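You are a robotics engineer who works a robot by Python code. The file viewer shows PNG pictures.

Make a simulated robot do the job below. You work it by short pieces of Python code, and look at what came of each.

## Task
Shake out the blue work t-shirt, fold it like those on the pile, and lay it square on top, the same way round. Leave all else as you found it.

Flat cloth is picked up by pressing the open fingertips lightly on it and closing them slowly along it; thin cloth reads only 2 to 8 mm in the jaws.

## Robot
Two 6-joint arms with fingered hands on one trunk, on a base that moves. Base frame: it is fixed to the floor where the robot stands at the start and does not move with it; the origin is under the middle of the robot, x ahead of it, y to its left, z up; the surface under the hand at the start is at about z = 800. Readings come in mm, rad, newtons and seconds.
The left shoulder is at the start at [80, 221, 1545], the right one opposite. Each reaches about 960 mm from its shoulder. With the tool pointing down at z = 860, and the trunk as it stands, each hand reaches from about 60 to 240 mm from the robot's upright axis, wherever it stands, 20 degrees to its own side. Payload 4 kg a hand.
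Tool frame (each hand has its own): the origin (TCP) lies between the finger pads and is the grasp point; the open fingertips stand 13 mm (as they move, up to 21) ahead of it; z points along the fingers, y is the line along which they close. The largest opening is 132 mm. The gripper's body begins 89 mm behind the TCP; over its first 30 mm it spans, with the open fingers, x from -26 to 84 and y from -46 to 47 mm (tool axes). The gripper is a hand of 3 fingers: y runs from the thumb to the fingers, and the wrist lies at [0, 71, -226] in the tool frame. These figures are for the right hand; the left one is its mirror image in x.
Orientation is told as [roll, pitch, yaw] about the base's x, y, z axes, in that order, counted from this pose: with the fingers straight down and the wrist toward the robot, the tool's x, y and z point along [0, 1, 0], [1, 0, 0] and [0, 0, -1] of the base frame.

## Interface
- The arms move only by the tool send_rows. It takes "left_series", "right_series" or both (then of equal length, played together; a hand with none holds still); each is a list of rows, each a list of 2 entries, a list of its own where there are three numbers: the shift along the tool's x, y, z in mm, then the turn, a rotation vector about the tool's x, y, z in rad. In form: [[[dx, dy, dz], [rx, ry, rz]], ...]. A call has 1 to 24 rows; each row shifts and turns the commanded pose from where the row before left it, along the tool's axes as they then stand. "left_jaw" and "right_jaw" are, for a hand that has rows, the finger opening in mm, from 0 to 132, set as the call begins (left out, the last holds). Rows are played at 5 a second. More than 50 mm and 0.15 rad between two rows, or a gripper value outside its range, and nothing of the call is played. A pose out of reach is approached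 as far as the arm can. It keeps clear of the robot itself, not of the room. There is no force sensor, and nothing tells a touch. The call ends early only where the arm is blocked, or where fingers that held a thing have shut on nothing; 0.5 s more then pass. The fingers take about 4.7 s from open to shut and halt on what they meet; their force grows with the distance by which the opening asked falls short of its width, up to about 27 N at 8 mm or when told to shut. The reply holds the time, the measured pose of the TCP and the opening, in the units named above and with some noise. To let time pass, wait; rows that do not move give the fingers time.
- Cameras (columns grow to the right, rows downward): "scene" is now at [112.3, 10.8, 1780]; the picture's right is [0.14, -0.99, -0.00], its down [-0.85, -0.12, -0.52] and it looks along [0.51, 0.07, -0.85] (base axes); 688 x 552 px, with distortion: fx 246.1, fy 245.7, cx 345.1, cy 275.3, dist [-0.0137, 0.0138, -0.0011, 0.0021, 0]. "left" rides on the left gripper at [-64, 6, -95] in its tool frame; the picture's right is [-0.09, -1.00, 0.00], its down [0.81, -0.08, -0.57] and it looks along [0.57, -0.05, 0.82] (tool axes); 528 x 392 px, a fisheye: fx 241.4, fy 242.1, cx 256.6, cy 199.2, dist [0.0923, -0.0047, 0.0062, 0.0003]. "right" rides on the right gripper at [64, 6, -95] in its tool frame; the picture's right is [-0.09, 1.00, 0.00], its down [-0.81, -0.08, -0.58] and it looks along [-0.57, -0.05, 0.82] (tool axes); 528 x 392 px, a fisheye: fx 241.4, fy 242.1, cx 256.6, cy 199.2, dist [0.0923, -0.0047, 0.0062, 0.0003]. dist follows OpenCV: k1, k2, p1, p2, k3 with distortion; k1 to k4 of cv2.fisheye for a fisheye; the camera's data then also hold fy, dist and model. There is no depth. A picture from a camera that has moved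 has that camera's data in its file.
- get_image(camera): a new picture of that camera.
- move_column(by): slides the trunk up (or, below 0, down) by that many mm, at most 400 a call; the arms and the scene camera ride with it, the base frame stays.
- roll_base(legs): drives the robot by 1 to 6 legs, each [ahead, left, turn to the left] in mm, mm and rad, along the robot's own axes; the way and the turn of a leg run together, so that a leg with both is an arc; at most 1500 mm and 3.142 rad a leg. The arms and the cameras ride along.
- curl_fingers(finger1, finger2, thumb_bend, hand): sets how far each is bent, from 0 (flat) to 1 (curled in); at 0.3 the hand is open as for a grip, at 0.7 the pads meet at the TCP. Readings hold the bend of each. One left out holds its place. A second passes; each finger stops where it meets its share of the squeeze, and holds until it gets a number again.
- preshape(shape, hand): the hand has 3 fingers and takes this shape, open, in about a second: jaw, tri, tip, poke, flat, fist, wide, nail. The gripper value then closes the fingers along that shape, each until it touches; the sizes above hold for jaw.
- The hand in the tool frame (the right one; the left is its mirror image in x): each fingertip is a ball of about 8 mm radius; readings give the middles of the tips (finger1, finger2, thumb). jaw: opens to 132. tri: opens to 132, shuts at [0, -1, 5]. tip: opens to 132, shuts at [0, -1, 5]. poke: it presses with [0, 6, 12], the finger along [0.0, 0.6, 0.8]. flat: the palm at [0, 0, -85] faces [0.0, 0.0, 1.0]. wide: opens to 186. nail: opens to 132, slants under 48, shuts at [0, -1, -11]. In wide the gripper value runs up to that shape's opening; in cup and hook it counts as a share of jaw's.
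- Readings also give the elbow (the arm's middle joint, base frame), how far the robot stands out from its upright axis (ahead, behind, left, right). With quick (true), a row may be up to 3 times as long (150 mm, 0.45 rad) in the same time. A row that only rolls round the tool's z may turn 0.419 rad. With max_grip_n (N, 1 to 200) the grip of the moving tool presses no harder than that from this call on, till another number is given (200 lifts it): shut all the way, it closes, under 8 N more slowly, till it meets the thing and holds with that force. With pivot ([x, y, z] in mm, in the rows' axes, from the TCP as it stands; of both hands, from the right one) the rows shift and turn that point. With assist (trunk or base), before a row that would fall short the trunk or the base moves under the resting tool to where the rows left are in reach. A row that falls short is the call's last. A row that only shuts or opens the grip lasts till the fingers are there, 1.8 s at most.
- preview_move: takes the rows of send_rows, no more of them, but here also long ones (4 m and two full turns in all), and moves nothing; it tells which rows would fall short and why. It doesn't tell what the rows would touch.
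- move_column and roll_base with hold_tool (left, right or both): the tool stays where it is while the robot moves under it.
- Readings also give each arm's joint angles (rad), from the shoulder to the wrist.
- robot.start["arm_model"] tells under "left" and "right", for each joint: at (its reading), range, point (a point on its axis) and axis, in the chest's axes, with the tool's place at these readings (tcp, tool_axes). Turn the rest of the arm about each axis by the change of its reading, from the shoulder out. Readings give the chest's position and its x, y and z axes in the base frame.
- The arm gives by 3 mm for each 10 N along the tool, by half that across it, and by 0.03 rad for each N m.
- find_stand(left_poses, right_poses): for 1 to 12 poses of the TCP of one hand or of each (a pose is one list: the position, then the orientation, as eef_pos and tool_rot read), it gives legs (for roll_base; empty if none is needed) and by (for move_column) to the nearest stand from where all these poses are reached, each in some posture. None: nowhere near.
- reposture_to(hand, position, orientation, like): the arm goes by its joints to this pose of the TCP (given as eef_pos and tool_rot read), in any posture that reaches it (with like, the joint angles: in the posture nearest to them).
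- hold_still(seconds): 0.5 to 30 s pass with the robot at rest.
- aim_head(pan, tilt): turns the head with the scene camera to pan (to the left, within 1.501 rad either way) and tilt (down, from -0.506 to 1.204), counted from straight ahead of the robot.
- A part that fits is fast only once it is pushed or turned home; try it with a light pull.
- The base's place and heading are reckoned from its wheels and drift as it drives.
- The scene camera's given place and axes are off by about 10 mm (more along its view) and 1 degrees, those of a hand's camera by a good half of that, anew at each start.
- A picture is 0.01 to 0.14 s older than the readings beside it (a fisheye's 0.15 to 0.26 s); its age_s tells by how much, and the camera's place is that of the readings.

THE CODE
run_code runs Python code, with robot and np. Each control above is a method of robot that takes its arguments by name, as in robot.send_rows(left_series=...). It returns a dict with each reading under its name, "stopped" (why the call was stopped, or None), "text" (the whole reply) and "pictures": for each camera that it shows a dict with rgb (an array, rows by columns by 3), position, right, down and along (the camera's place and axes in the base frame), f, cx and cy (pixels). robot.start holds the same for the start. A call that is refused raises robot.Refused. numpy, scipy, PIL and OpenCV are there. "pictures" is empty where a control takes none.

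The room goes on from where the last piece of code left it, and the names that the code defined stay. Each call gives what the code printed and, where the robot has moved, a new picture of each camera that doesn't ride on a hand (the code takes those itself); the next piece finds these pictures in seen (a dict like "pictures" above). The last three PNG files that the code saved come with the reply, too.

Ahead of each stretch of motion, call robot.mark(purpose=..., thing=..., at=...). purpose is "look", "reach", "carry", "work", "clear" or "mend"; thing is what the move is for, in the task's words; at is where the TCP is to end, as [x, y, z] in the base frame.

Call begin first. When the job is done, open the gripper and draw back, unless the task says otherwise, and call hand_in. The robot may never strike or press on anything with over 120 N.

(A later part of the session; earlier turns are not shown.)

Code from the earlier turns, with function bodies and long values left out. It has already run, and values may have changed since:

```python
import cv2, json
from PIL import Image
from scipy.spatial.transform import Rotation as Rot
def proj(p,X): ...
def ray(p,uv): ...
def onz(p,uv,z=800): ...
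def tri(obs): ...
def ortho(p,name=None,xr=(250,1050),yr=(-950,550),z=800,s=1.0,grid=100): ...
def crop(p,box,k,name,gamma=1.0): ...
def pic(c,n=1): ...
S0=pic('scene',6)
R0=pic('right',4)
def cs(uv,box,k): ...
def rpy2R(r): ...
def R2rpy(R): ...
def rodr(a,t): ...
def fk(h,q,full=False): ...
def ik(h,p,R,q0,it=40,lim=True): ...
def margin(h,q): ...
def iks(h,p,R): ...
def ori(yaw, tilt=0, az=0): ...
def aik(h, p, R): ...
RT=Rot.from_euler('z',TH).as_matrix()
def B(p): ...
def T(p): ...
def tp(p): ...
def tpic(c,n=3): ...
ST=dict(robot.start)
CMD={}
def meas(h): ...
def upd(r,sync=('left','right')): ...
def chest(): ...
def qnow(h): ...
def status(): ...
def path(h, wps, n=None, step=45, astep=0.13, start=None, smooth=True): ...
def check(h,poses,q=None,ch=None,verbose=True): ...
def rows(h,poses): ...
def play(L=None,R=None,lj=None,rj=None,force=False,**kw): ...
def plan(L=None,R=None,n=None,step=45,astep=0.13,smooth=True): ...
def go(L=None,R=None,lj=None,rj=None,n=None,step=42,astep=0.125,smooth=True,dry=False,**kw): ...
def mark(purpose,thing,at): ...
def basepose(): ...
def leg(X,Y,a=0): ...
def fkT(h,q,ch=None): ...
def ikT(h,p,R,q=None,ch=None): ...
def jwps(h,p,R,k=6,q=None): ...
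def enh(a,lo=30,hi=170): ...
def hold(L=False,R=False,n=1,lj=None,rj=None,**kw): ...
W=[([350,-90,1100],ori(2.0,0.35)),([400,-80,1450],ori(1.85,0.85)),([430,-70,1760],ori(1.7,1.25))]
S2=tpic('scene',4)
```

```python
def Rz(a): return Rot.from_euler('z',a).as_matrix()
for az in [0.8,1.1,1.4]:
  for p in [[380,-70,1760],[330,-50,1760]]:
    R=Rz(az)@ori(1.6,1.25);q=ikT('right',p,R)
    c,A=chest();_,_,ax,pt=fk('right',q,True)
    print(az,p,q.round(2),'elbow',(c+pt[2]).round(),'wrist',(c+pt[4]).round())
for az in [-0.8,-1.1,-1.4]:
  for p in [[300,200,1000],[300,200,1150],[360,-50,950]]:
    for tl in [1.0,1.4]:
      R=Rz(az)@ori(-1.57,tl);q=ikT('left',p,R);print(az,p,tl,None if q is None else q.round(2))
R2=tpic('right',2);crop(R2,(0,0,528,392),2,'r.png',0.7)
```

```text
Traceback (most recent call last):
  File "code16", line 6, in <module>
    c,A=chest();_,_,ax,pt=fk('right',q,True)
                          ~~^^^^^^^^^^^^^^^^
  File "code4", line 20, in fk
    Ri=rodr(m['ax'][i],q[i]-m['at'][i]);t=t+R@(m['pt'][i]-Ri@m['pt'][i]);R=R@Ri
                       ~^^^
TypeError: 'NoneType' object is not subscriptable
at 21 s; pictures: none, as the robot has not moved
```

```python
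def axang(ax,a): return Rot.from_rotvec(np.array(ax,float)*a).as_matrix()
def hor(az,el,roll):
    # fingers toward azimuth az, el below horizontal; roll 0: tool y to the left of the fingers (tool x down)
    return Rz(az)@ori(np.pi/2+roll,np.pi/2-el)
for az in [0.7,1.1,1.5]:
  for el in [0,0.4]:
    for roll in [-3.1,-2.3,-1.57,-0.8,0,0.8,1.57,2.3]:
      p=[380,-70,1760]
      R=hor(az,el,roll);q=ikT('right',p,R)
      if q is None: continue
      c,A=chest();_,_,ax,pt=fk('right',q,True)
      print(az,el,roll,q.round(2),'elbow',(c+pt[2]).round(),'wrist',(c+pt[4]).round(),'x',R[:,0].round(1))
R2=tpic('right',2);crop(R2,(0,0,528,392),2,'r.png',0.7)
```

```text
0.7 0 -3.1 [ 0.11  1.14  1.96  1.51 -1.59  1.5 ] elbow [ 203. -262. 1424.] wrist [ 253. -267. 1764.] x [-0.  0.  1.]
0.7 0 0 [-0.2   1.12  2.23 -0.2  -1.78 -1.61] elbow [ 197. -153. 1419.] wrist [ 162. -160. 1761.] x [-0.  0. -1.]
0.7 0 0.8 [-0.14  0.97  2.28  0.03 -1.2  -2.23] elbow [ 177. -176. 1366.] wrist [ 176. -176. 1711.] x [ 0.5 -0.5 -0.7]
0.7 0 1.57 [-0.03  0.92  2.22 -2.46  0.87 -0.  ] elbow [ 170. -214. 1349.] wrist [ 208. -213. 1691.] x [ 0.6 -0.8 -0. ]
0.7 0 2.3 [ 0.07  0.98  2.1  -1.83  1.05 -0.93] elbow [ 181. -245. 1369.] wrist [ 238. -249. 1709.] x [ 0.5 -0.6  0.7]
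0.7 0.4 -3.1 [ 0.08  1.37  1.74  1.52 -1.9   1.78] elbow [ 223. -252. 1511.] wrist [ 268. -255. 1852.] x [0.3 0.3 0.9]
0.7 0.4 0.8 [-0.14  1.24  2.12  0.1  -1.66 -2.42] elbow [ 212. -172. 1460.] wrist [ 174. -177. 1802.] x [ 0.3 -0.7 -0.6]
0.7 0.4 1.57 [-0.01  1.18  2.1  -2.47  1.38  0.09] elbow [ 211. -220. 1440.] wrist [ 200. -220. 1784.] x [ 0.6 -0.8 -0. ]
0.7 0.4 2.3 [ 0.07  1.23  1.95 -1.92  1.44 -0.63] elbow [ 214. -250. 1457.] wrist [ 236. -251. 1801.] x [ 0.7 -0.4  0.6]
1.1 0 -3.1 [ 0.16  1.2   1.64  1.94 -1.71  1.26] elbow [ 208. -280. 1448.] wrist [ 341. -301. 1765.] x [-0.  0.  1.]
1.1 0 0 [ 0.04  1.12  2.09  0.45 -1.64 -1.54] elbow [ 203. -237. 1417.] wrist [ 215. -237. 1761.] x [-0. -0. -1.]
1.1 0 0.8 [ 0.06  0.98  2.11  0.65 -1.05 -2.27] elbow [ 182. -243. 1371.] wrist [ 234. -247. 1711.] x [ 0.6 -0.3 -0.7]
1.1 0 1.57 [ 0.11  0.96  1.99 -1.76  0.82 -0.25] elbow [ 176. -258. 1362.] wrist [ 278. -269. 1691.] x [ 0.9 -0.5 -0. ]
1.1 0 2.3 [ 0.14  1.05  1.81 -1.25  1.14 -1.17] elbow [ 189. -271. 1391.] wrist [ 320. -290. 1709.] x [ 0.7 -0.3  0.7]
1.1 0.4 -3.1 [ 0.12  1.43  1.43  1.87 -1.99  1.53] elbow [ 223. -268. 1533.] wrist [ 349. -284. 1852.] x [0.1 0.4 0.9]
1.1 0.4 0 [-0.01  1.36  1.89  0.38 -1.98 -1.79] elbow [ 223. -221. 1505.] wrist [ 223. -221. 1849.] x [-0.2 -0.3 -0.9]
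1.1 0.4 0.8 [ 0.07  1.23  1.96  0.7  -1.48 -2.4 ] elbow [ 215. -247. 1459.] wrist [ 233. -248. 1803.] x [ 0.5 -0.6 -0.6]
1.1 0.4 1.57 [ 0.13  1.2   1.86 -1.88  1.25 -0.08] elbow [ 209. -269. 1446.] wrist [ 274. -278. 1784.] x [ 0.9 -0.5 -0. ]
1.1 0.4 2.3 [ 0.15  1.27  1.66 -1.42  1.46 -0.87] elbow [ 215. -277. 1473.] wrist [ 319. -293. 1801.] x [ 0.8 -0.1  0.6]
1.5 0 -3.1 [ 0.13  1.34  1.22 -0.91  1.98 -2.05] elbow [ 220. -270. 1498.] wrist [ 435. -297. 1765.] x [-0.  0.  1.]
1.5 0 -0.8 [ 0.14  1.3   1.65  1.04 -1.96 -1.08] elbow [ 217. -275. 1483.] wrist [ 315. -289. 1812.] x [-0.7  0.1 -0.7]
1.5 0 0 [ 0.14  1.15  1.83  0.96 -1.48 -1.7 ] elbow [ 204. -274. 1430.] wrist [ 294. -288. 1762.] x [-0. -0. -1.]
1.5 0 0.8 [ 0.14  1.05  1.82  1.27 -0.99 -2.53] elbow [ 189. -271. 1391.] wrist [ 316. -289. 1711.] x [ 0.7 -0.1 -0.7]
1.5 0 1.57 [ 0.13  1.06  1.66 -1.18  0.97 -0.52] elbow [ 191. -269. 1395.] wrist [ 365. -292. 1691.] x [ 1.  -0.1 -0. ]
1.5 0 2.3 [ 0.13  1.17  1.43 -0.85  1.4  -1.32] elbow [ 206. -269. 1435.] wrist [ 412. -296. 1709.] x [ 0.7 -0.1  0.7]
1.5 0.4 0 [ 0.1   1.38  1.65  0.85 -1.8  -1.92] elbow [ 222. -262. 1513.] wrist [ 295. -270. 1850.] x [-0.  -0.4 -0.9]
1.5 0.4 0.8 [ 0.14  1.28  1.67  1.21 -1.37 -2.62] elbow [ 215. -276. 1474.] wrist [ 315. -291. 1803.] x [ 0.7 -0.3 -0.6]
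1.5 0.4 1.57 [ 0.15  1.28  1.52 -1.39  1.32 -0.36] elbow [ 215. -279. 1475.] wrist [ 364. -302. 1785.] x [ 1.  -0.1 -0. ]
1.5 0.4 2.3 [ 0.13  1.39  1.27 -1.05  1.67 -1.09] elbow [ 221. -273. 1516.] wrist [ 411. -298. 1801.] x [0.8 0.2 0.6]
at 24 s; pictures: r.png
```

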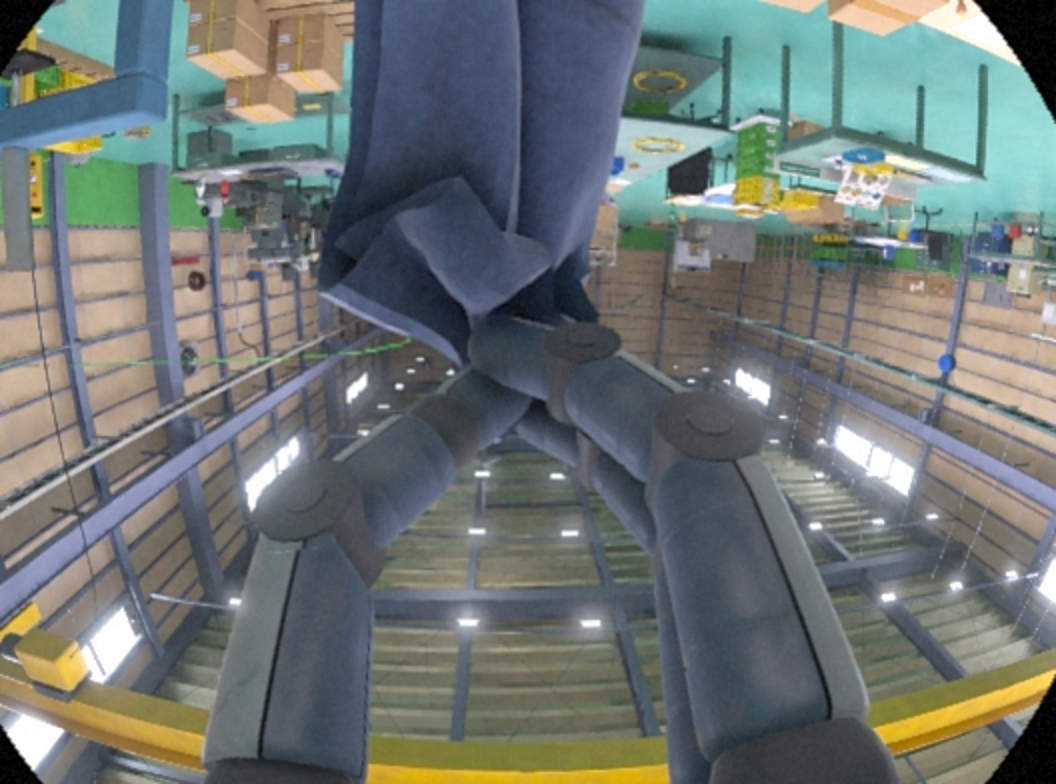

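```python
wr=jwps('right',[380,-50,1760],hor(1.3,0.2,0.2))
RL=hor(-1.1,0.25,np.pi);print(ikT('left',[290,230,1030],RL))
wl=jwps('left',[290,230,1030],RL);print([x[0].round() for x in wl],[x[0].round() for x in wr])
mark('reach','lower end of the t-shirt',[290,230,1030])
go(L=wl,R=wr,lj=100)
status()
S3=tpic('scene',4);L3=tpic('left',3)
crop(S3,(270,80,460,400),4,'c.png',0.7)
Image.fromarray(L3['rgb']).rotate(180).resize((1320,980),Image.BICUBIC).save('l.png')
```

```text
[ 0.56642261 -0.11573028  1.55605727 -1.71252381  0.93646087 -0.18563961]
[array([456., 387., 915.]), array([504., 457., 951.]), array([ 516.,  461., 1014.]), array([ 486.,  402., 1060.]), array([ 409.,  313., 1062.]), array([ 290.,  230., 1030.])] [array([ 451.,  -60., 1761.]), array([ 466.,  -50., 1760.]), array([ 466.,  -42., 1759.]), array([ 451.,  -39., 1759.]), array([ 422.,  -41., 1760.]), array([ 380.,  -50., 1760.])]
 chk left n 28 err 0.000 margin 0.16 jump 0.22 bad [] q [ 0.57 -0.12  1.56 -1.71  0.94 -0.19]
 chk right n 28 err 0.000 margin 0.29 jump 0.07 bad [] q [ 0.05  1.21  1.92  0.68 -1.59 -1.86]
left [ 481.7  396.6 1061.8] err [191.7 166.6  31.8] z [ 0.97 -0.25 -0.  ] y [-0.24 -0.93  0.29] open 99.5 q [ 0.41  0.16  1.24 -0.83 -0.02 -0.51]
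right [ 441.7  -40.9 1760.4] err [61.7  9.1  0.4] z [ 0.57  0.79 -0.23] y [-0.82  0.55 -0.16] open 0.0 q [-0.12  1.25  1.9   0.14 -1.65 -1.85]
chest [-226.   -3. 1545.] t 30.3
at 31 s; pictures: scene, c.png, l.png
```

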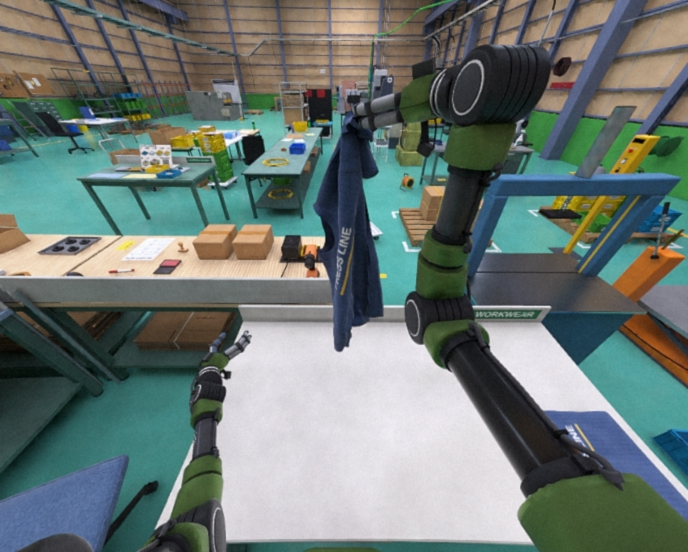

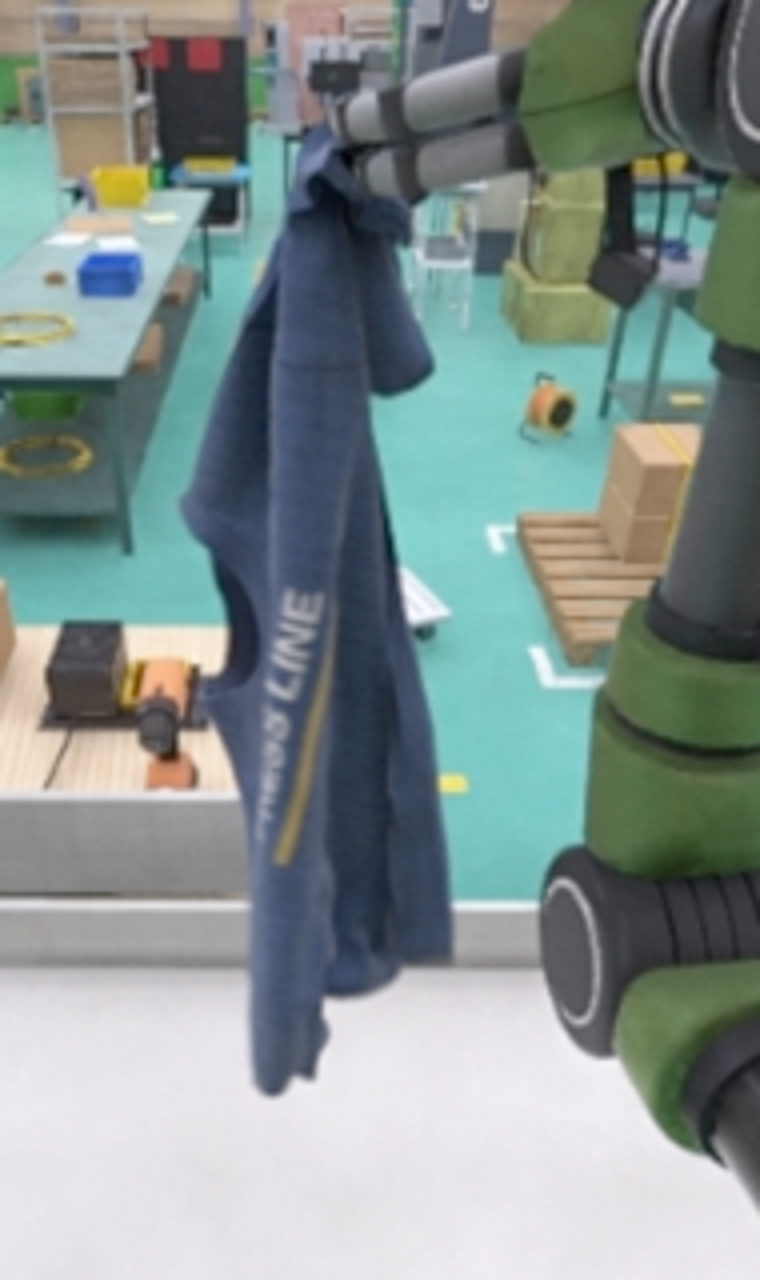

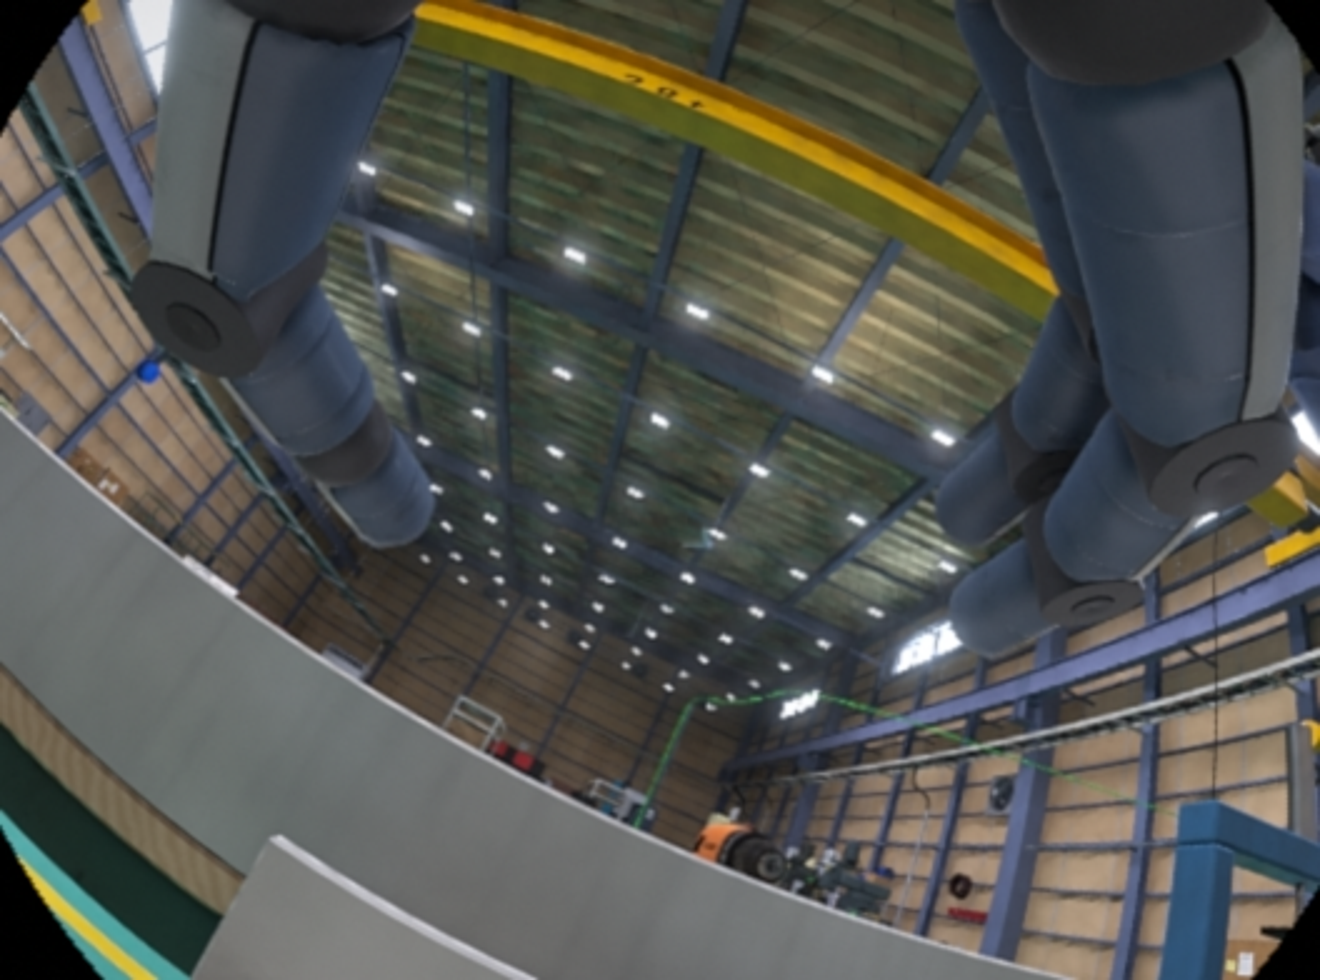

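```python
print(ST['text'][:600])
upd(ST)
_play=play
def play(L=None,R=None,lj=None,rj=None,force=False,**kw):
    D={h:x for h,x in (('left',L),('right',R)) if x is not None}
    ok=all([check(h,D[h])[0] for h in D])
    if not ok and not force: raise RuntimeError('not reachable')
    n=len(next(iter(D.values())));k=int(np.ceil(n/24));m=int(np.ceil(n/k))
    for i in range(0,n,m):
        a=dict(kw)
        for h in D:
            a[h+'_series']=rows(h,D[h][i:i+m]);j=lj if h=='left' else rj
            if j is not None and i==0:a[h+'_jaw']=j
        r=robot.send_rows(**a)
        for h in D: CMD[h]=D[h][min(i+m,n)-1]
        upd(r,sync=())
        off=max(np.linalg.norm(meas(h)[0]-CMD[h][0]) for h in D)
        head=r['text'].split('t: ')[0].strip()
        if head: print('REPLY:',head[:400])
        if r.get('stopped') or off>15:
            print(r['text']);upd(r);raise RuntimeError('ended short, off %.0f'%off)
    return r
def preview(L=None,R=None):
    a={h+'_series':rows(h,x) for h,x in (('left',L),('right',R)) if x is not None}
    print(robot.preview_move(**a)['text'][:900])
for az in [-0.6,-0.9,-1.2]:
    for p in [[260,130,1280],[370,0,1290]]:
        print(az,p,[q.round(2) for q in iks('left',np.array(p)-chest()[0],hor(az,-0.2,0))])
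```

```text
t: 30.3
left_eef_pos: [705.5, 414.3, 1061.8]
left_tool_rot: [1.569, -0.295, -1.635]
left_opening: 99.5
left_shape: jaw
left_bend: [0.4, 0.4, 0.4]
left_fingertips: [[-11.3, 57.8, 4.8], [12.2, 58.7, 4.7], [0.4, -59.1, 3.9]]
left_joint angles: [0.414, 0.162, 0.0, 1.236, -0.834, -0.021, -0.506]
left_elbow: [199.0, 175.0, 1181.0]
left hand out of reach, approached as far as the arm can: row 6 (row 6: the arm can't take that pose from this posture; short by 18.0 mm and 0.087 rad)
right_eef_pos: [747.8, -23.0, 1760.4]
right_tool_rot: [-1.332, 0.164, 2.74]
right_opening: 0.0
right_shape: jaw
right_ben
-0.6 [260, 130, 1280] [array([ 0.34, -0.24,  2.11,  1.74, -1.6 ,  0.17]), array([ 0.34, -0.24,  2.11, -1.4 ,  1.6 , -2.97])]
-0.6 [370, 0, 1290] [array([-0.09,  0.01,  1.88,  1.61, -1.19,  0.16]), array([-0.09,  0.01,  1.88, -1.53,  1.19, -2.98])]
-0.9 [260, 130, 1280] [array([ 0.38, -0.06,  1.93,  1.85, -1.91,  0.26]), array([ 0.38, -0.06,  1.93, -1.29,  1.91, -2.89])]
-0.9 [370, 0, 1290] [array([-0.  ,  0.17,  1.69,  1.73, -1.56,  0.17]), array([-0.  ,  0.17,  1.69, -1.41,  1.56, -2.98])]
-1.2 [260, 130, 1280] []
-1.2 [370, 0, 1290] [array([ 0.03,  0.35,  1.44,  1.81, -1.89,  0.16]), array([ 0.03,  0.35,  1.44, -1.33,  1.89, -2.98])]
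at 31 s; pictures: none, as the robot has not moved
```

```python
def q7(q): return [float(x) for x in (q[0],q[1],0,q[2],q[3],q[4],q[5])]
def repost(h,p,R,q=None,dry=False):
    q1=ikT(h,p,R,q);q0=qnow(h)
    print('to',q1.round(2),[fkT(h,q0+(q1-q0)*t)[0].round().tolist() for t in (.2,.4,.6,.8)])
    if dry:return
    r=robot.reposture_to(hand=h,position=B(p).tolist(),orientation=R2rpy(RT@R).tolist(),like=q7(q1))
    upd(r,sync=(h,));return r
mark('reach','shoulder of the t-shirt',[260,150,1280])
go(R=jwps('right',[400,-50,1760],hor(1.3,0.2,0.2),3))
repost('left',[260,150,1280],hor(-0.75,-0.2,0),q=np.array([0.34,-0.24,2.11,1.74,-1.6,0.17]))
status()
S3=tpic('scene',4);L3=tpic('left',3)
crop(S3,(270,80,460,400),4,'c.png',0.7)
crop(L3,(0,0,528,392),2.5,'l.png',0.7)
```

```text
chk right n 4 err 0.000 margin 0.38 jump 0.17 bad [] q [ 0.05  1.22  1.85  0.67 -1.54 -1.89]
to [ 0.43 -0.13  2.01  1.82 -1.82  0.23] [[454.0, 449.0, 1082.0], [431.0, 433.0, 1070.0], [413.0, 348.0, 1085.0], [366.0, 235.0, 1163.0]]
left [ 260.4  150.  1279.9] err [0. 0. 0.] z [ 0.72 -0.67  0.2 ] y [ 0.68  0.73 -0.  ] open 99.5 q [ 0.44 -0.14  2.02  1.82 -1.82  0.24]
right [ 399.6  -50.2 1760.2] err [-0.4 -0.2  0.2] z [ 0.27  0.94 -0.2 ] y [-0.95  0.23 -0.19] open 0.0 q [ 0.05  1.22  1.87  0.67 -1.56 -1.88]
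chest [-227.   -4. 1545.] t 37.3
at 38 s; pictures: scene, c.png, l.png
```

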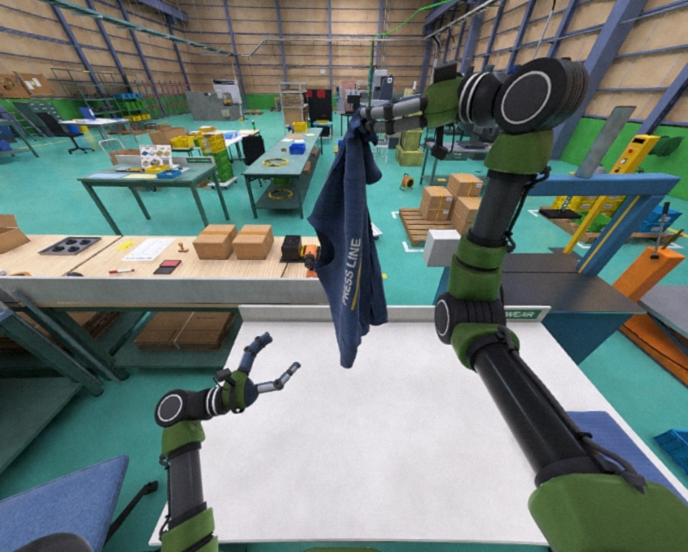

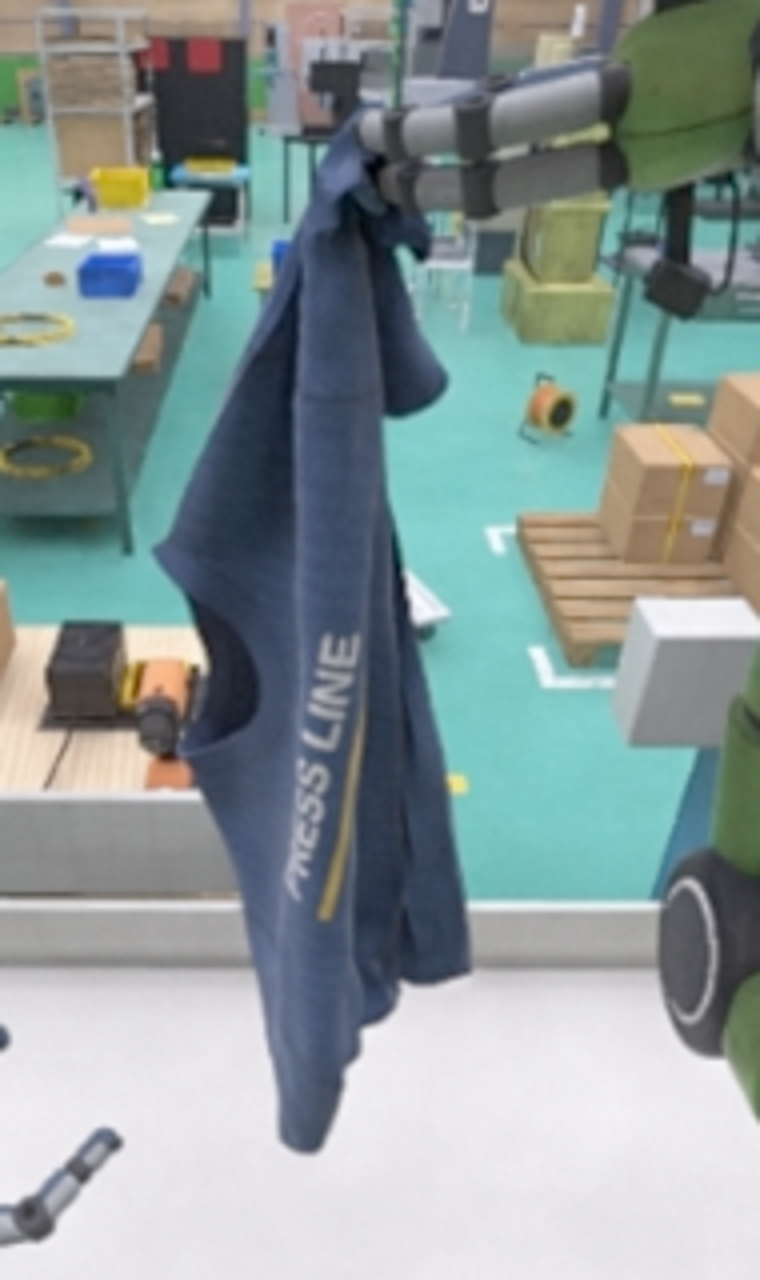

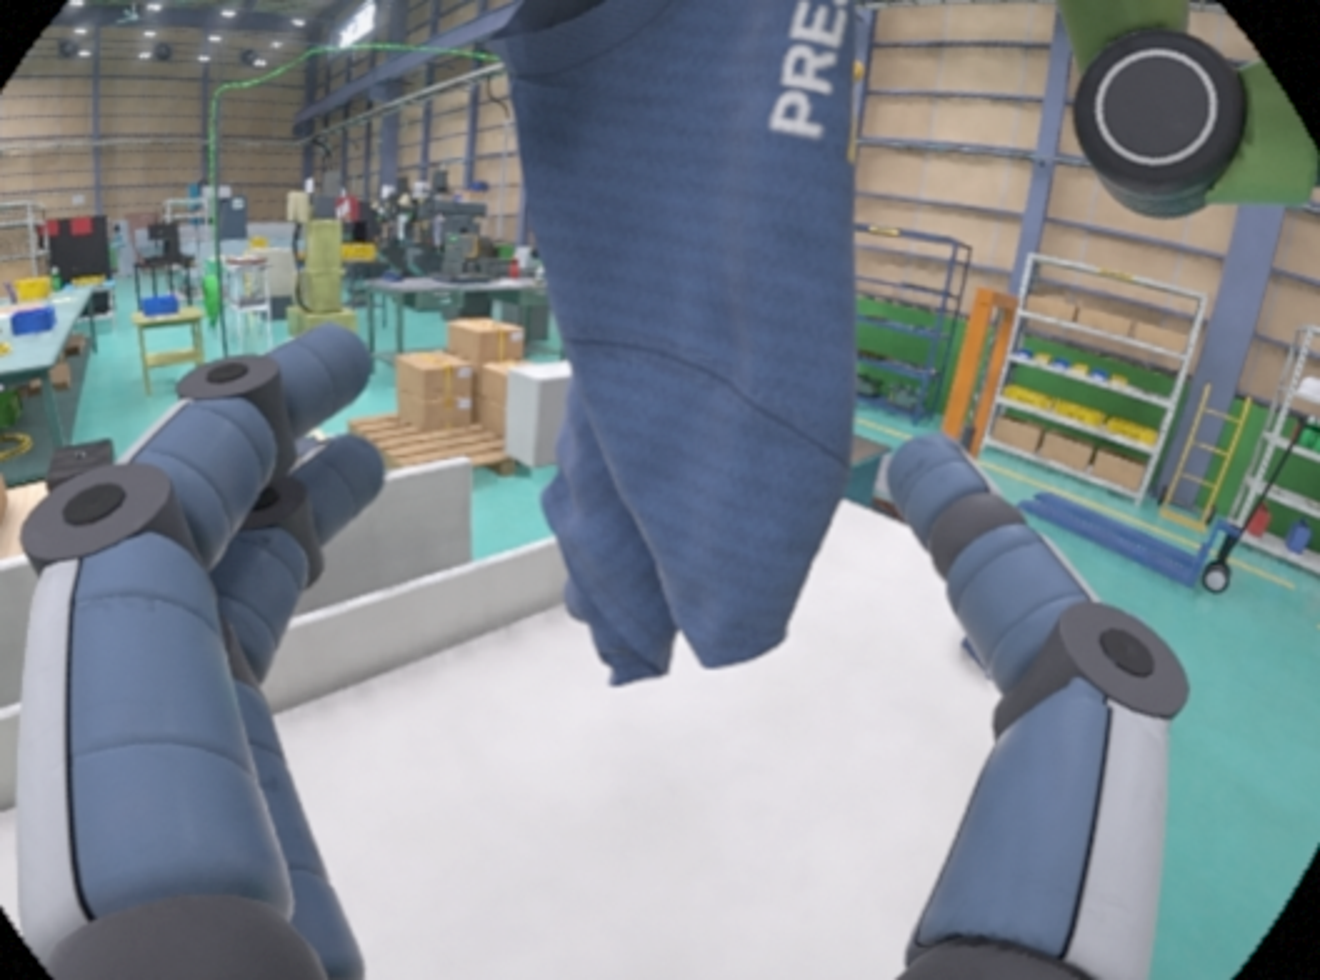

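```python
def tips(h):
    p,R=meas(h);return np.array([p+R@np.array(t) for t in ST[h+'_fingertips']])
def overlay(p,pts,box,k,name,gamma=0.7):
    im=np.array(crop(p,box,k,name,gamma))
    for u in proj(p,pts): cv2.circle(im,(int((u[0]+.5-box[0])*k),int((u[1]+.5-box[1])*k)),4,(255,0,0),-1)
    Image.fromarray(im).save(name)
overlay(S3,tips('left'),(235,315,325,400),10,'a.png')
overlay(S3,tips('right'),(330,90,420,160),10,'b.png')
for n,a,b in [('neck',(178,750),(470,42)),('P',(288,898),(772,128)),('yellow end',(325,918),(853,160)),('sleeve end',(303,1152),(725,667))]:
    o=[(S3,cs(a,(270,80),4)),(L3,cs(b,(0,0),2.5))]
    X,e=tri(o);print(n,X.round(),np.round(e,1))
# shoulder point on the left edge: intersect the left ray with the silhouette in the scene picture
for b in [(528,200),(550,280),(570,340),(700,362),(850,470)]:
    v=ray(L3,cs(b,(0,0),2.5));print(b,[( (L3['position']+v*d).round().tolist(),((proj(S3,L3['position']+v*d)[0]+.5-[270,80])*4).round().tolist()) for d in (240,280,320,360)])
```

```text
neck [ 464.   81. 1414.] [1.5 1.5]
P [ 349.    2. 1380.] [0.4 0.4]
yellow end [ 328.  -23. 1377.] [6.2 6.2]
sleeve end [ 336.   -7. 1111.] [3.8 3.8]
(528, 200) [([388.0, 94.0, 1337.0], [155.0, 905.0]), ([421.0, 72.0, 1339.0], [191.0, 869.0]), ([454.0, 50.0, 1342.0], [224.0, 836.0]), ([488.0, 28.0, 1344.0], [256.0, 806.0])]
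(550, 280) [([382.0, 86.0, 1308.0], [170.0, 941.0]), ([414.0, 63.0, 1305.0], [207.0, 911.0]), ([446.0, 39.0, 1302.0], [241.0, 883.0]), ([479.0, 16.0, 1300.0], [273.0, 857.0])]
(570, 340) [([374.0, 80.0, 1285.0], [179.0, 971.0]), ([405.0, 56.0, 1279.0], [217.0, 944.0]), ([436.0, 32.0, 1272.0], [252.0, 920.0]), ([468.0, 7.0, 1266.0], [284.0, 898.0])]
(700, 362) [([338.0, 44.0, 1281.0], [228.0, 1015.0]), ([363.0, 14.0, 1274.0], [274.0, 993.0]), ([388.0, -17.0, 1267.0], [316.0, 972.0]), ([413.0, -47.0, 1260.0], [356.0, 953.0])]
(850, 470) [([279.0, 17.0, 1251.0], [268.0, 1116.0]), ([294.0, -18.0, 1239.0], [321.0, 1107.0]), ([309.0, -53.0, 1227.0], [371.0, 1098.0]), ([325.0, -88.0, 1215.0], [418.0, 1089.0])]
at 38 s; pictures: a.png, b.png
```

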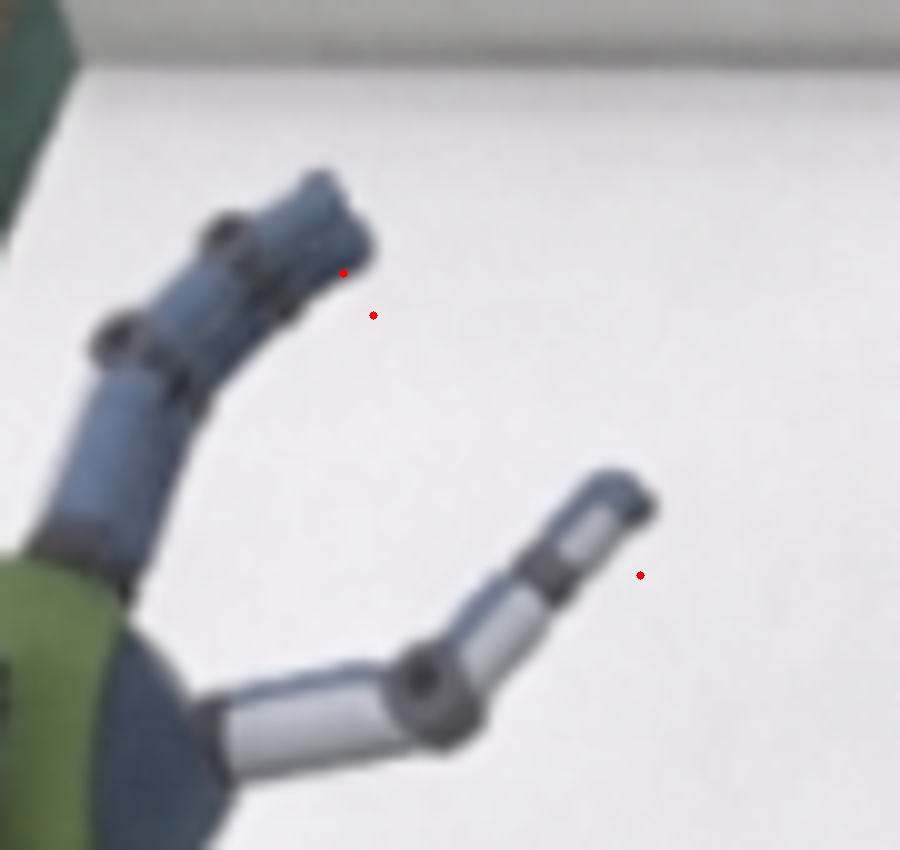

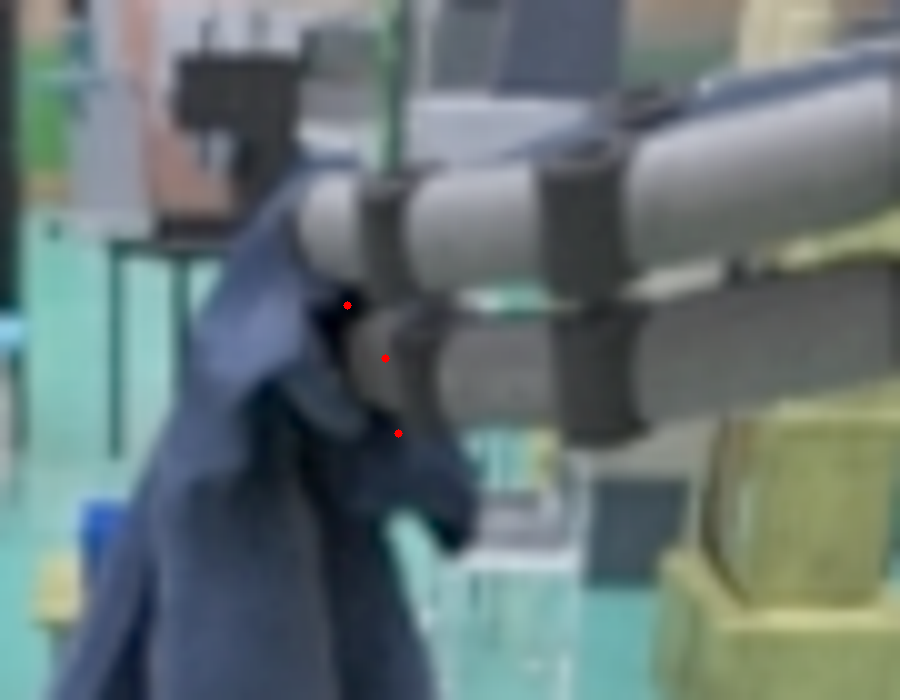

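```python
from scipy.optimize import least_squares
def corr(p,x):
    q=dict(p);Rc=np.array([p['right'],p['down'],p['along']]).T
    R2=Rc@Rot.from_rotvec(x[:3]).as_matrix()
    q['position']=p['position']+Rc@x[3:];q['right'],q['down'],q['along']=R2.T
    return q
OBS=[]
tl,tr=tips('left'),tips('right')
for X,uv in zip(tl,[(318,200),(345,243),(620,498)]):OBS.append((S3,X,cs(uv,(235,315),10)))
for X,uv in zip(tr[:2],[(380,358),(335,222)]):OBS.append((S3,X,cs(uv,(330,90),10)))
s0=robot.start;S0t=tp(S0)
for h,uv in (('left',(207,329)),('right',(623,358))):
    X=T(np.array(s0[h+'_eef_pos'])+rpy2R(s0[h+'_tool_rot'])@np.array(s0[h+'_fingertips'][2]));OBS.append((S0t,X,cs(uv,(220,170),3)))
def res(x): return np.r_[np.concatenate([(proj(corr(p,x),X)[0]-uv)/0.6 for p,X,uv in OBS]),x[:3]/0.017,x[3:]/10]
XC=least_squares(res,np.zeros(6)).x;print(XC.round(4),res(XC).round(1))
S3c=corr(S3,XC);S0c=corr(S0t,XC)
for n,a,b in [('neck',(178,750),(470,42)),('P',(288,898),(772,128)),('yellow end',(325,918),(853,160)),('sleeve end',(303,1152),(725,667))]:
    X,e=tri([(S3c,cs(a,(270,80),4)),(L3,cs(b,(0,0),2.5))]);print(n,X.round(),np.round(e,1))
for b in [(528,200),(550,280),(570,340),(700,362),(850,470)]:
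    v=ray(L3,cs(b,(0,0),2.5));print(b,[( (L3['position']+v*d).round().tolist(),((proj(S3c,L3['position']+v*d)[0]+.5-[270,80])*4).round().tolist()) for d in (280,300,320,340)])
for uv in [(229,375),(646,355.5),(548,208),(255.5,217)]: print(uv,onz(S0c,uv,800).round())
R0t=tp(R0)
for n,a,b in [('far right',(690,140),(1050,582)),('near right',(1012,612),(450,655)),('far left',(122,175),(980,292)),('yellow far',(468,215),(905,505)),('yellow near',(668,555),(435,562))]:
    X,e=tri([(S0c,cs(a,(500,260),8)),(R0t,cs(b,(180,285),7))]);print(n,X.round(),np.round(e,1))
```

```text
[-1.6400e-02  8.8000e-03 -6.1000e-03  6.7040e-01  6.1785e+00 -2.4587e+00] [ 0.3  0.2  0.7  0.2 -1.   0.1  0.5 -0.5 -0.3  0.2  0.5  0.1 -0.6 -0.1
 -1.   0.5 -0.4  0.1  0.6 -0.2]
neck [ 451.   81. 1406.] [9.2 9.2]
P [3.410e+02 1.000e+00 1.374e+03] [8.3 8.3]
yellow end [ 321.  -26. 1371.] [2.6 2.6]
sleeve end [ 332.  -16. 1099.] [6.5 6.5]
(528, 200) [([421.0, 72.0, 1339.0], [181.0, 844.0]), ([438.0, 61.0, 1340.0], [198.0, 827.0]), ([454.0, 50.0, 1342.0], [215.0, 811.0]), ([471.0, 39.0, 1343.0], [231.0, 796.0])]
(550, 280) [([414.0, 63.0, 1305.0], [197.0, 885.0]), ([430.0, 51.0, 1304.0], [214.0, 871.0]), ([446.0, 39.0, 1302.0], [231.0, 858.0]), ([463.0, 28.0, 1301.0], [247.0, 845.0])]
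(570, 340) [([405.0, 56.0, 1279.0], [207.0, 919.0]), ([421.0, 44.0, 1276.0], [225.0, 907.0]), ([436.0, 32.0, 1272.0], [242.0, 895.0]), ([452.0, 20.0, 1269.0], [258.0, 884.0])]
(700, 362) [([363.0, 14.0, 1274.0], [263.0, 966.0]), ([376.0, -1.0, 1271.0], [285.0, 956.0]), ([388.0, -17.0, 1267.0], [305.0, 947.0]), ([401.0, -32.0, 1264.0], [325.0, 937.0])]
(850, 470) [([294.0, -18.0, 1239.0], [309.0, 1079.0]), ([302.0, -36.0, 1233.0], [334.0, 1075.0]), ([309.0, -53.0, 1227.0], [358.0, 1070.0]), ([317.0, -71.0, 1221.0], [382.0, 1066.0])]
(229, 375) [-25. 527. 800.]
(646, 355.5) [  -21. -1067.   800.]
(548, 208) [  772. -1068.   800.]
(255.5, 217) [768. 535. 800.]
far right [ 306. -980.  847.] [0.4 0.3]
near right [  39. -974.  854.] [4.1 4.1]
far left [ 302. -665.  844.] [1.5 1.5]
yellow far [ 261. -830.  852.] [2.2 2.2]
yellow near [  76. -838.  851.] [0.7 0.7]
at 38 s; pictures: none, as the robot has not moved
```

```python
def tpic(c,n=3):
    p=tp(pic(c,n))
    return corr(p,XC) if c=='scene' else p
p0,R0_=CMD['right']
W=[(p0+np.array([-10,-25,0])*t,Rz(1.3*t)@R0_) for t in (0.33,0.66,1)]
go(R=W,dry=True)
mark('reach','shoulder of the t-shirt',[330,0,1275])
go(R=W,astep=0.11)
upd(robot.hold_still(seconds=0.8),sync=())
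status()
S4=tpic('scene',3);L4=tpic('left',3)
crop(S4,(270,80,460,400),4,'c.png',0.7)
overlay(L4,tips('left'),(0,0,528,392),2.5,'l.png',0.7)
```

```text
chk right n 12 err 0.099 margin 0.09 jump 0.26 bad [10, 11] q [ 0.03  1.7   0.43  1.77 -1.92 -2.81]
 chk right n 14 err 0.084 margin 0.10 jump 0.27 bad [12, 13] q [ 0.03  1.67  0.49  1.78 -1.91 -2.79]
Traceback (most recent call last):
  File "code23", line 9, in <module>
    go(R=W,astep=0.11)
    ~~^^^^^^^^^^^^^^^^
  File "code6", line 78, in go
    return play(a,b,lj,rj,**kw)
  File "code19", line 8, in play
    if not ok and not force: raise RuntimeError('not reachable')
                             ^^^^^^^^^^^^^^^^^^^^^^^^^^^^^^^^^^^
RuntimeError: not reachable
at 38 s; pictures: none, as the robot has not moved
```

```python
W=[(p0+np.array([-45,-35,-50])*t,Rz(1.25*t)@R0_) for t in (0.33,0.66,1)]
go(R=W,astep=0.11)
upd(robot.hold_still(seconds=0.8),sync=())
status()
S4=tpic('scene',3);L4=tpic('left',3)
crop(S4,(270,80,460,400),4,'c.png',0.7)
overlay(L4,tips('left'),(0,0,528,392),2.5,'l.png',0.7)
```

```text
chk right n 13 err 0.000 margin 0.15 jump 0.13 bad [] q [ 0.06  1.46  0.84  1.8  -1.86 -2.67]
left [ 260.5  150.1 1280. ] err [0.1 0.1 0.1] z [ 0.72 -0.67  0.2 ] y [ 0.68  0.73 -0.  ] open 99.5 q [ 0.44 -0.14  2.02  1.82 -1.82  0.24]
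right [ 354.2  -83.9 1709.8] err [-0.8  1.1 -0.2] z [-0.81  0.55 -0.2 ] y [-0.52 -0.83 -0.19] open 0.0 q [ 0.06  1.44  0.9   1.8  -1.85 -2.63]
chest [-226.   -4. 1545.] t 43.1
at 44 s; pictures: scene, c.png, l.png
```

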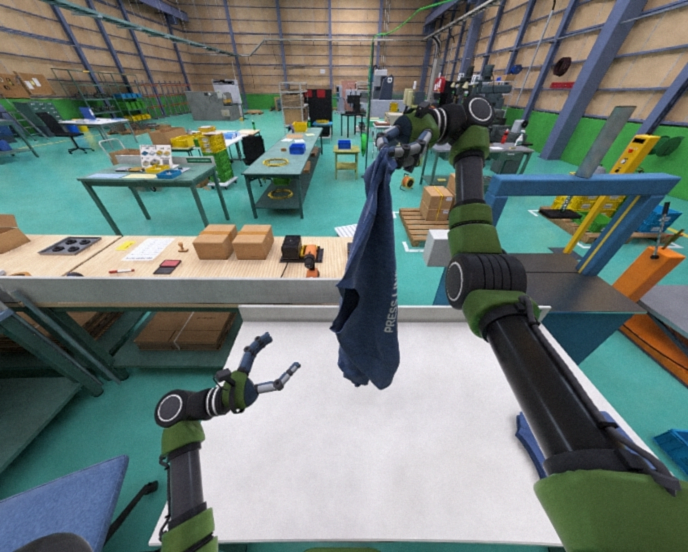

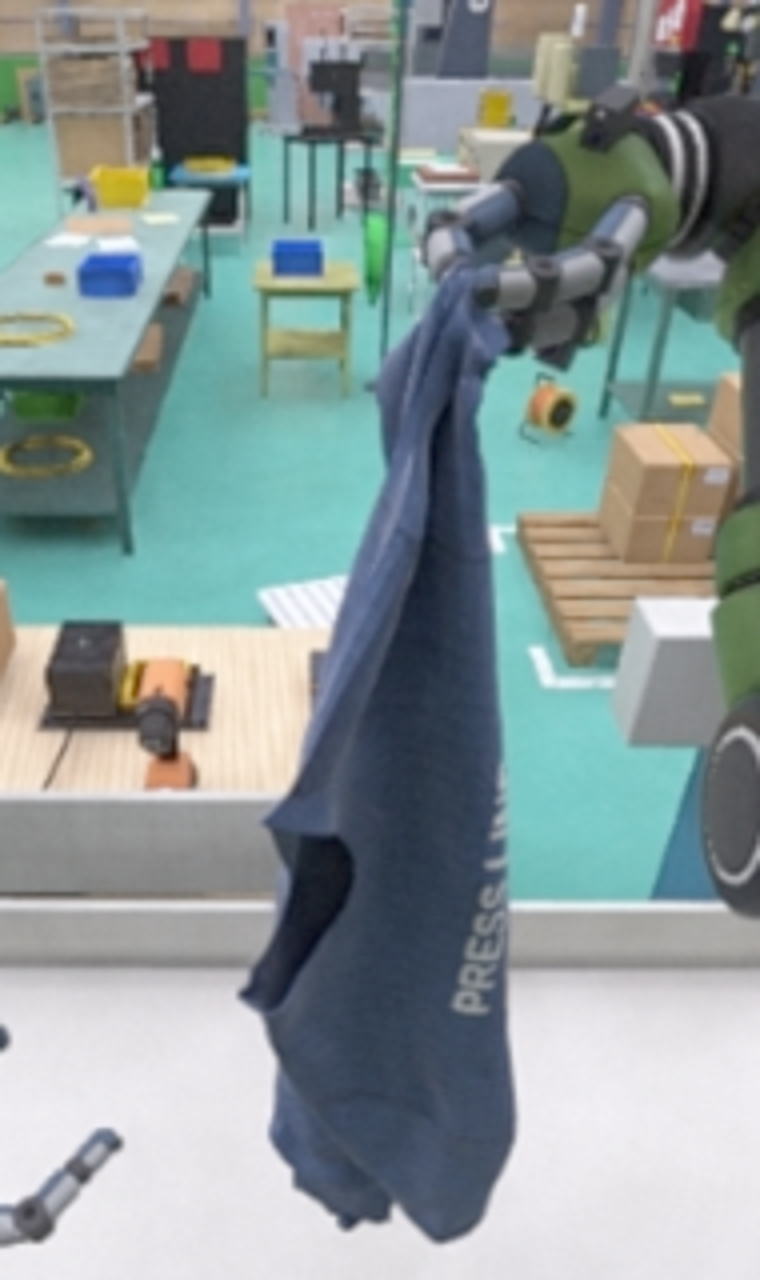

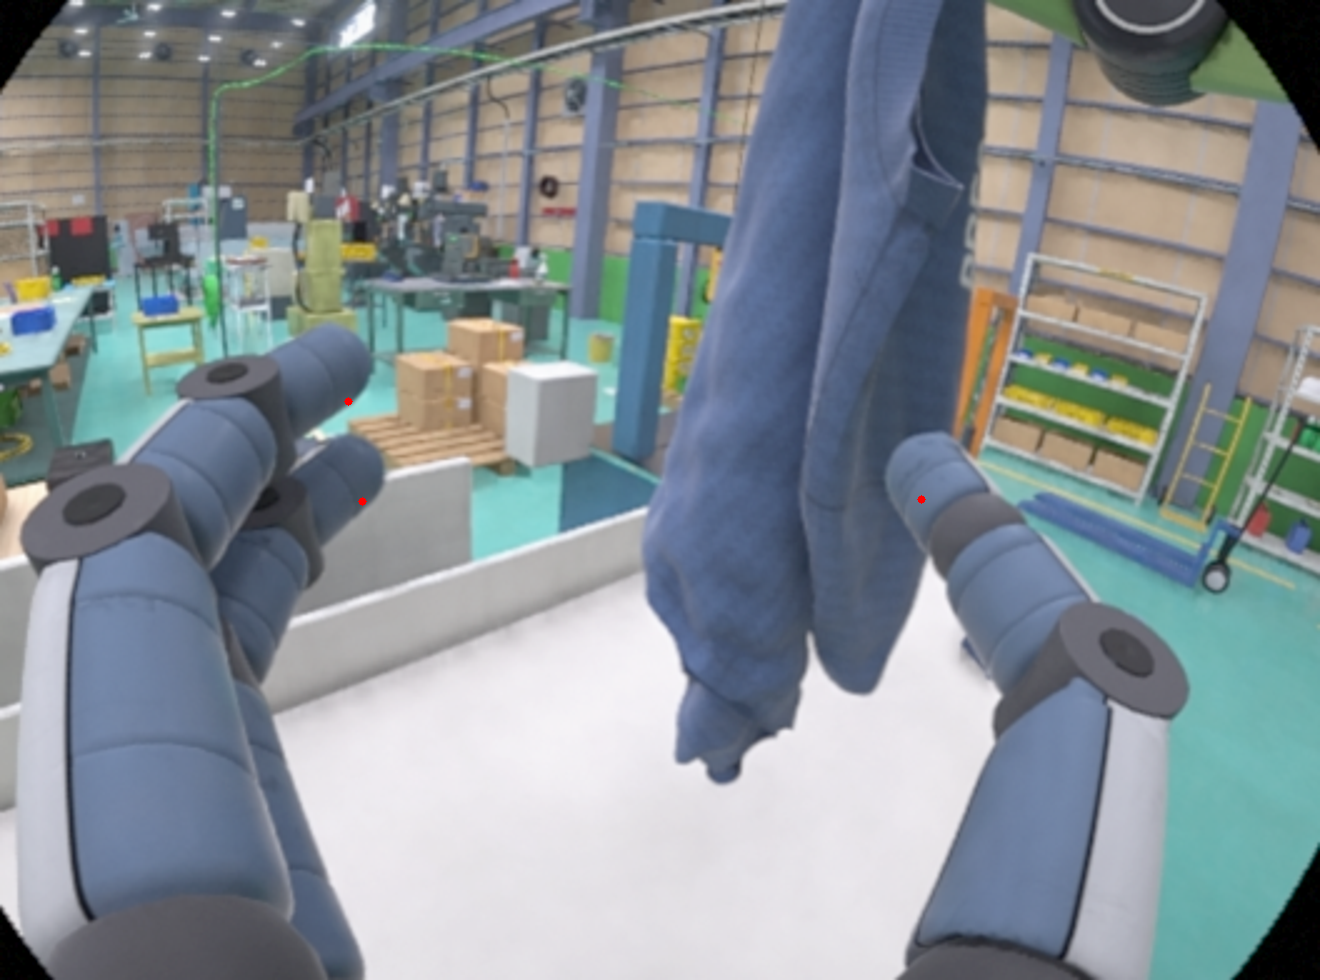

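```python
OL=[(L4,X,cs(uv,(0,0),2.5)) for X,uv in zip(tips('left'),[(332,362),(349,469),(927,472)])]
PAIRS=[(S3c,cs(a,(270,80),4),L3,cs(b,(0,0),2.5)) for a,b in [((178,750),(470,42)),((288,898),(772,128)),((325,918),(853,160))]]+[(S4,cs((240,994),(270,80),4),L4,cs((962,186),(0,0),2.5))]
def resL(x):
    r=[(proj(corr(p,x),X)[0]-uv)/1.0 for p,X,uv in OL]
    e=[tri([(a,ua),(corr(b,x),ub)])[1][0]/2 for a,ua,b,ub in PAIRS]
    return np.r_[np.concatenate(r),e,x[:3]/0.01,x[3:]/6]
XL=least_squares(resL,np.zeros(6)).x;print(XL.round(4),resL(XL).round(1))
XCAM={'scene':XC,'left':XL,'right':np.zeros(6)}
def tpic(c,n=3): return corr(tp(pic(c,n)),XCAM[c])
L4c=corr(L4,XL)
for n,a,b in [('neck',(240,994),(962,186)),('shoulder',(315,1110),(822,508)),('P',(458,1008),(963,280)),('sleeve end',(443,1242),(860,692))]:
    X,e=tri([(S4,cs(a,(270,80),4)),(L4c,cs(b,(0,0),2.5))]);print(n,X.round(),np.round(e,1))
for b in [(895,250),(850,360),(825,450),(822,508)]:
    v=ray(L4c,cs(b,(0,0),2.5));print(b,[( (L4c['position']+v*d).round().tolist(),((proj(S4,L4c['position']+v*d)[0]+.5-[270,80])*4).round().tolist()) for d in (230,250,270,290)])
im=Image.fromarray(enh(S4['rgb'],20,130)).crop((320,270,410,400)).resize((810,1170),Image.BICUBIC);im.save('c.png')
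```

```text
[-0.0136  0.0082 -0.0061 -0.1066  4.5737  4.9952] [ 0.3  0.3 -0.7  0.1  0.2 -0.3  2.5  2.5  0.3  3.7 -1.4  0.8 -0.6 -0.
  0.8  0.8]
neck [ 263.   21. 1354.] [7.5 7.5]
shoulder [ 298.  -23. 1205.] [4.8 4.8]
P [ 290. -110. 1321.] [0.9 0.9]
sleeve end [ 283. -128. 1041.] [2. 2.]
(895, 250) [([280.0, 13.0, 1326.0], [260.0, 1015.0]), ([288.0, -6.0, 1327.0], [290.0, 1004.0]), ([295.0, -24.0, 1327.0], [320.0, 993.0]), ([303.0, -42.0, 1328.0], [349.0, 983.0])]
(850, 360) [([286.0, 18.0, 1284.0], [253.0, 1048.0]), ([295.0, 0.0, 1281.0], [281.0, 1040.0]), ([303.0, -18.0, 1279.0], [308.0, 1032.0]), ([311.0, -36.0, 1276.0], [335.0, 1024.0])]
(825, 450) [([285.0, 26.0, 1251.0], [243.0, 1081.0]), ([293.0, 8.0, 1245.0], [269.0, 1075.0]), ([301.0, -9.0, 1239.0], [295.0, 1070.0]), ([310.0, -26.0, 1234.0], [320.0, 1065.0])]
(822, 508) [([278.0, 30.0, 1231.0], [236.0, 1107.0]), ([286.0, 14.0, 1223.0], [262.0, 1103.0]), ([294.0, -3.0, 1216.0], [287.0, 1100.0]), ([302.0, -20.0, 1208.0], [311.0, 1096.0])]
at 44 s; pictures: c.png
```

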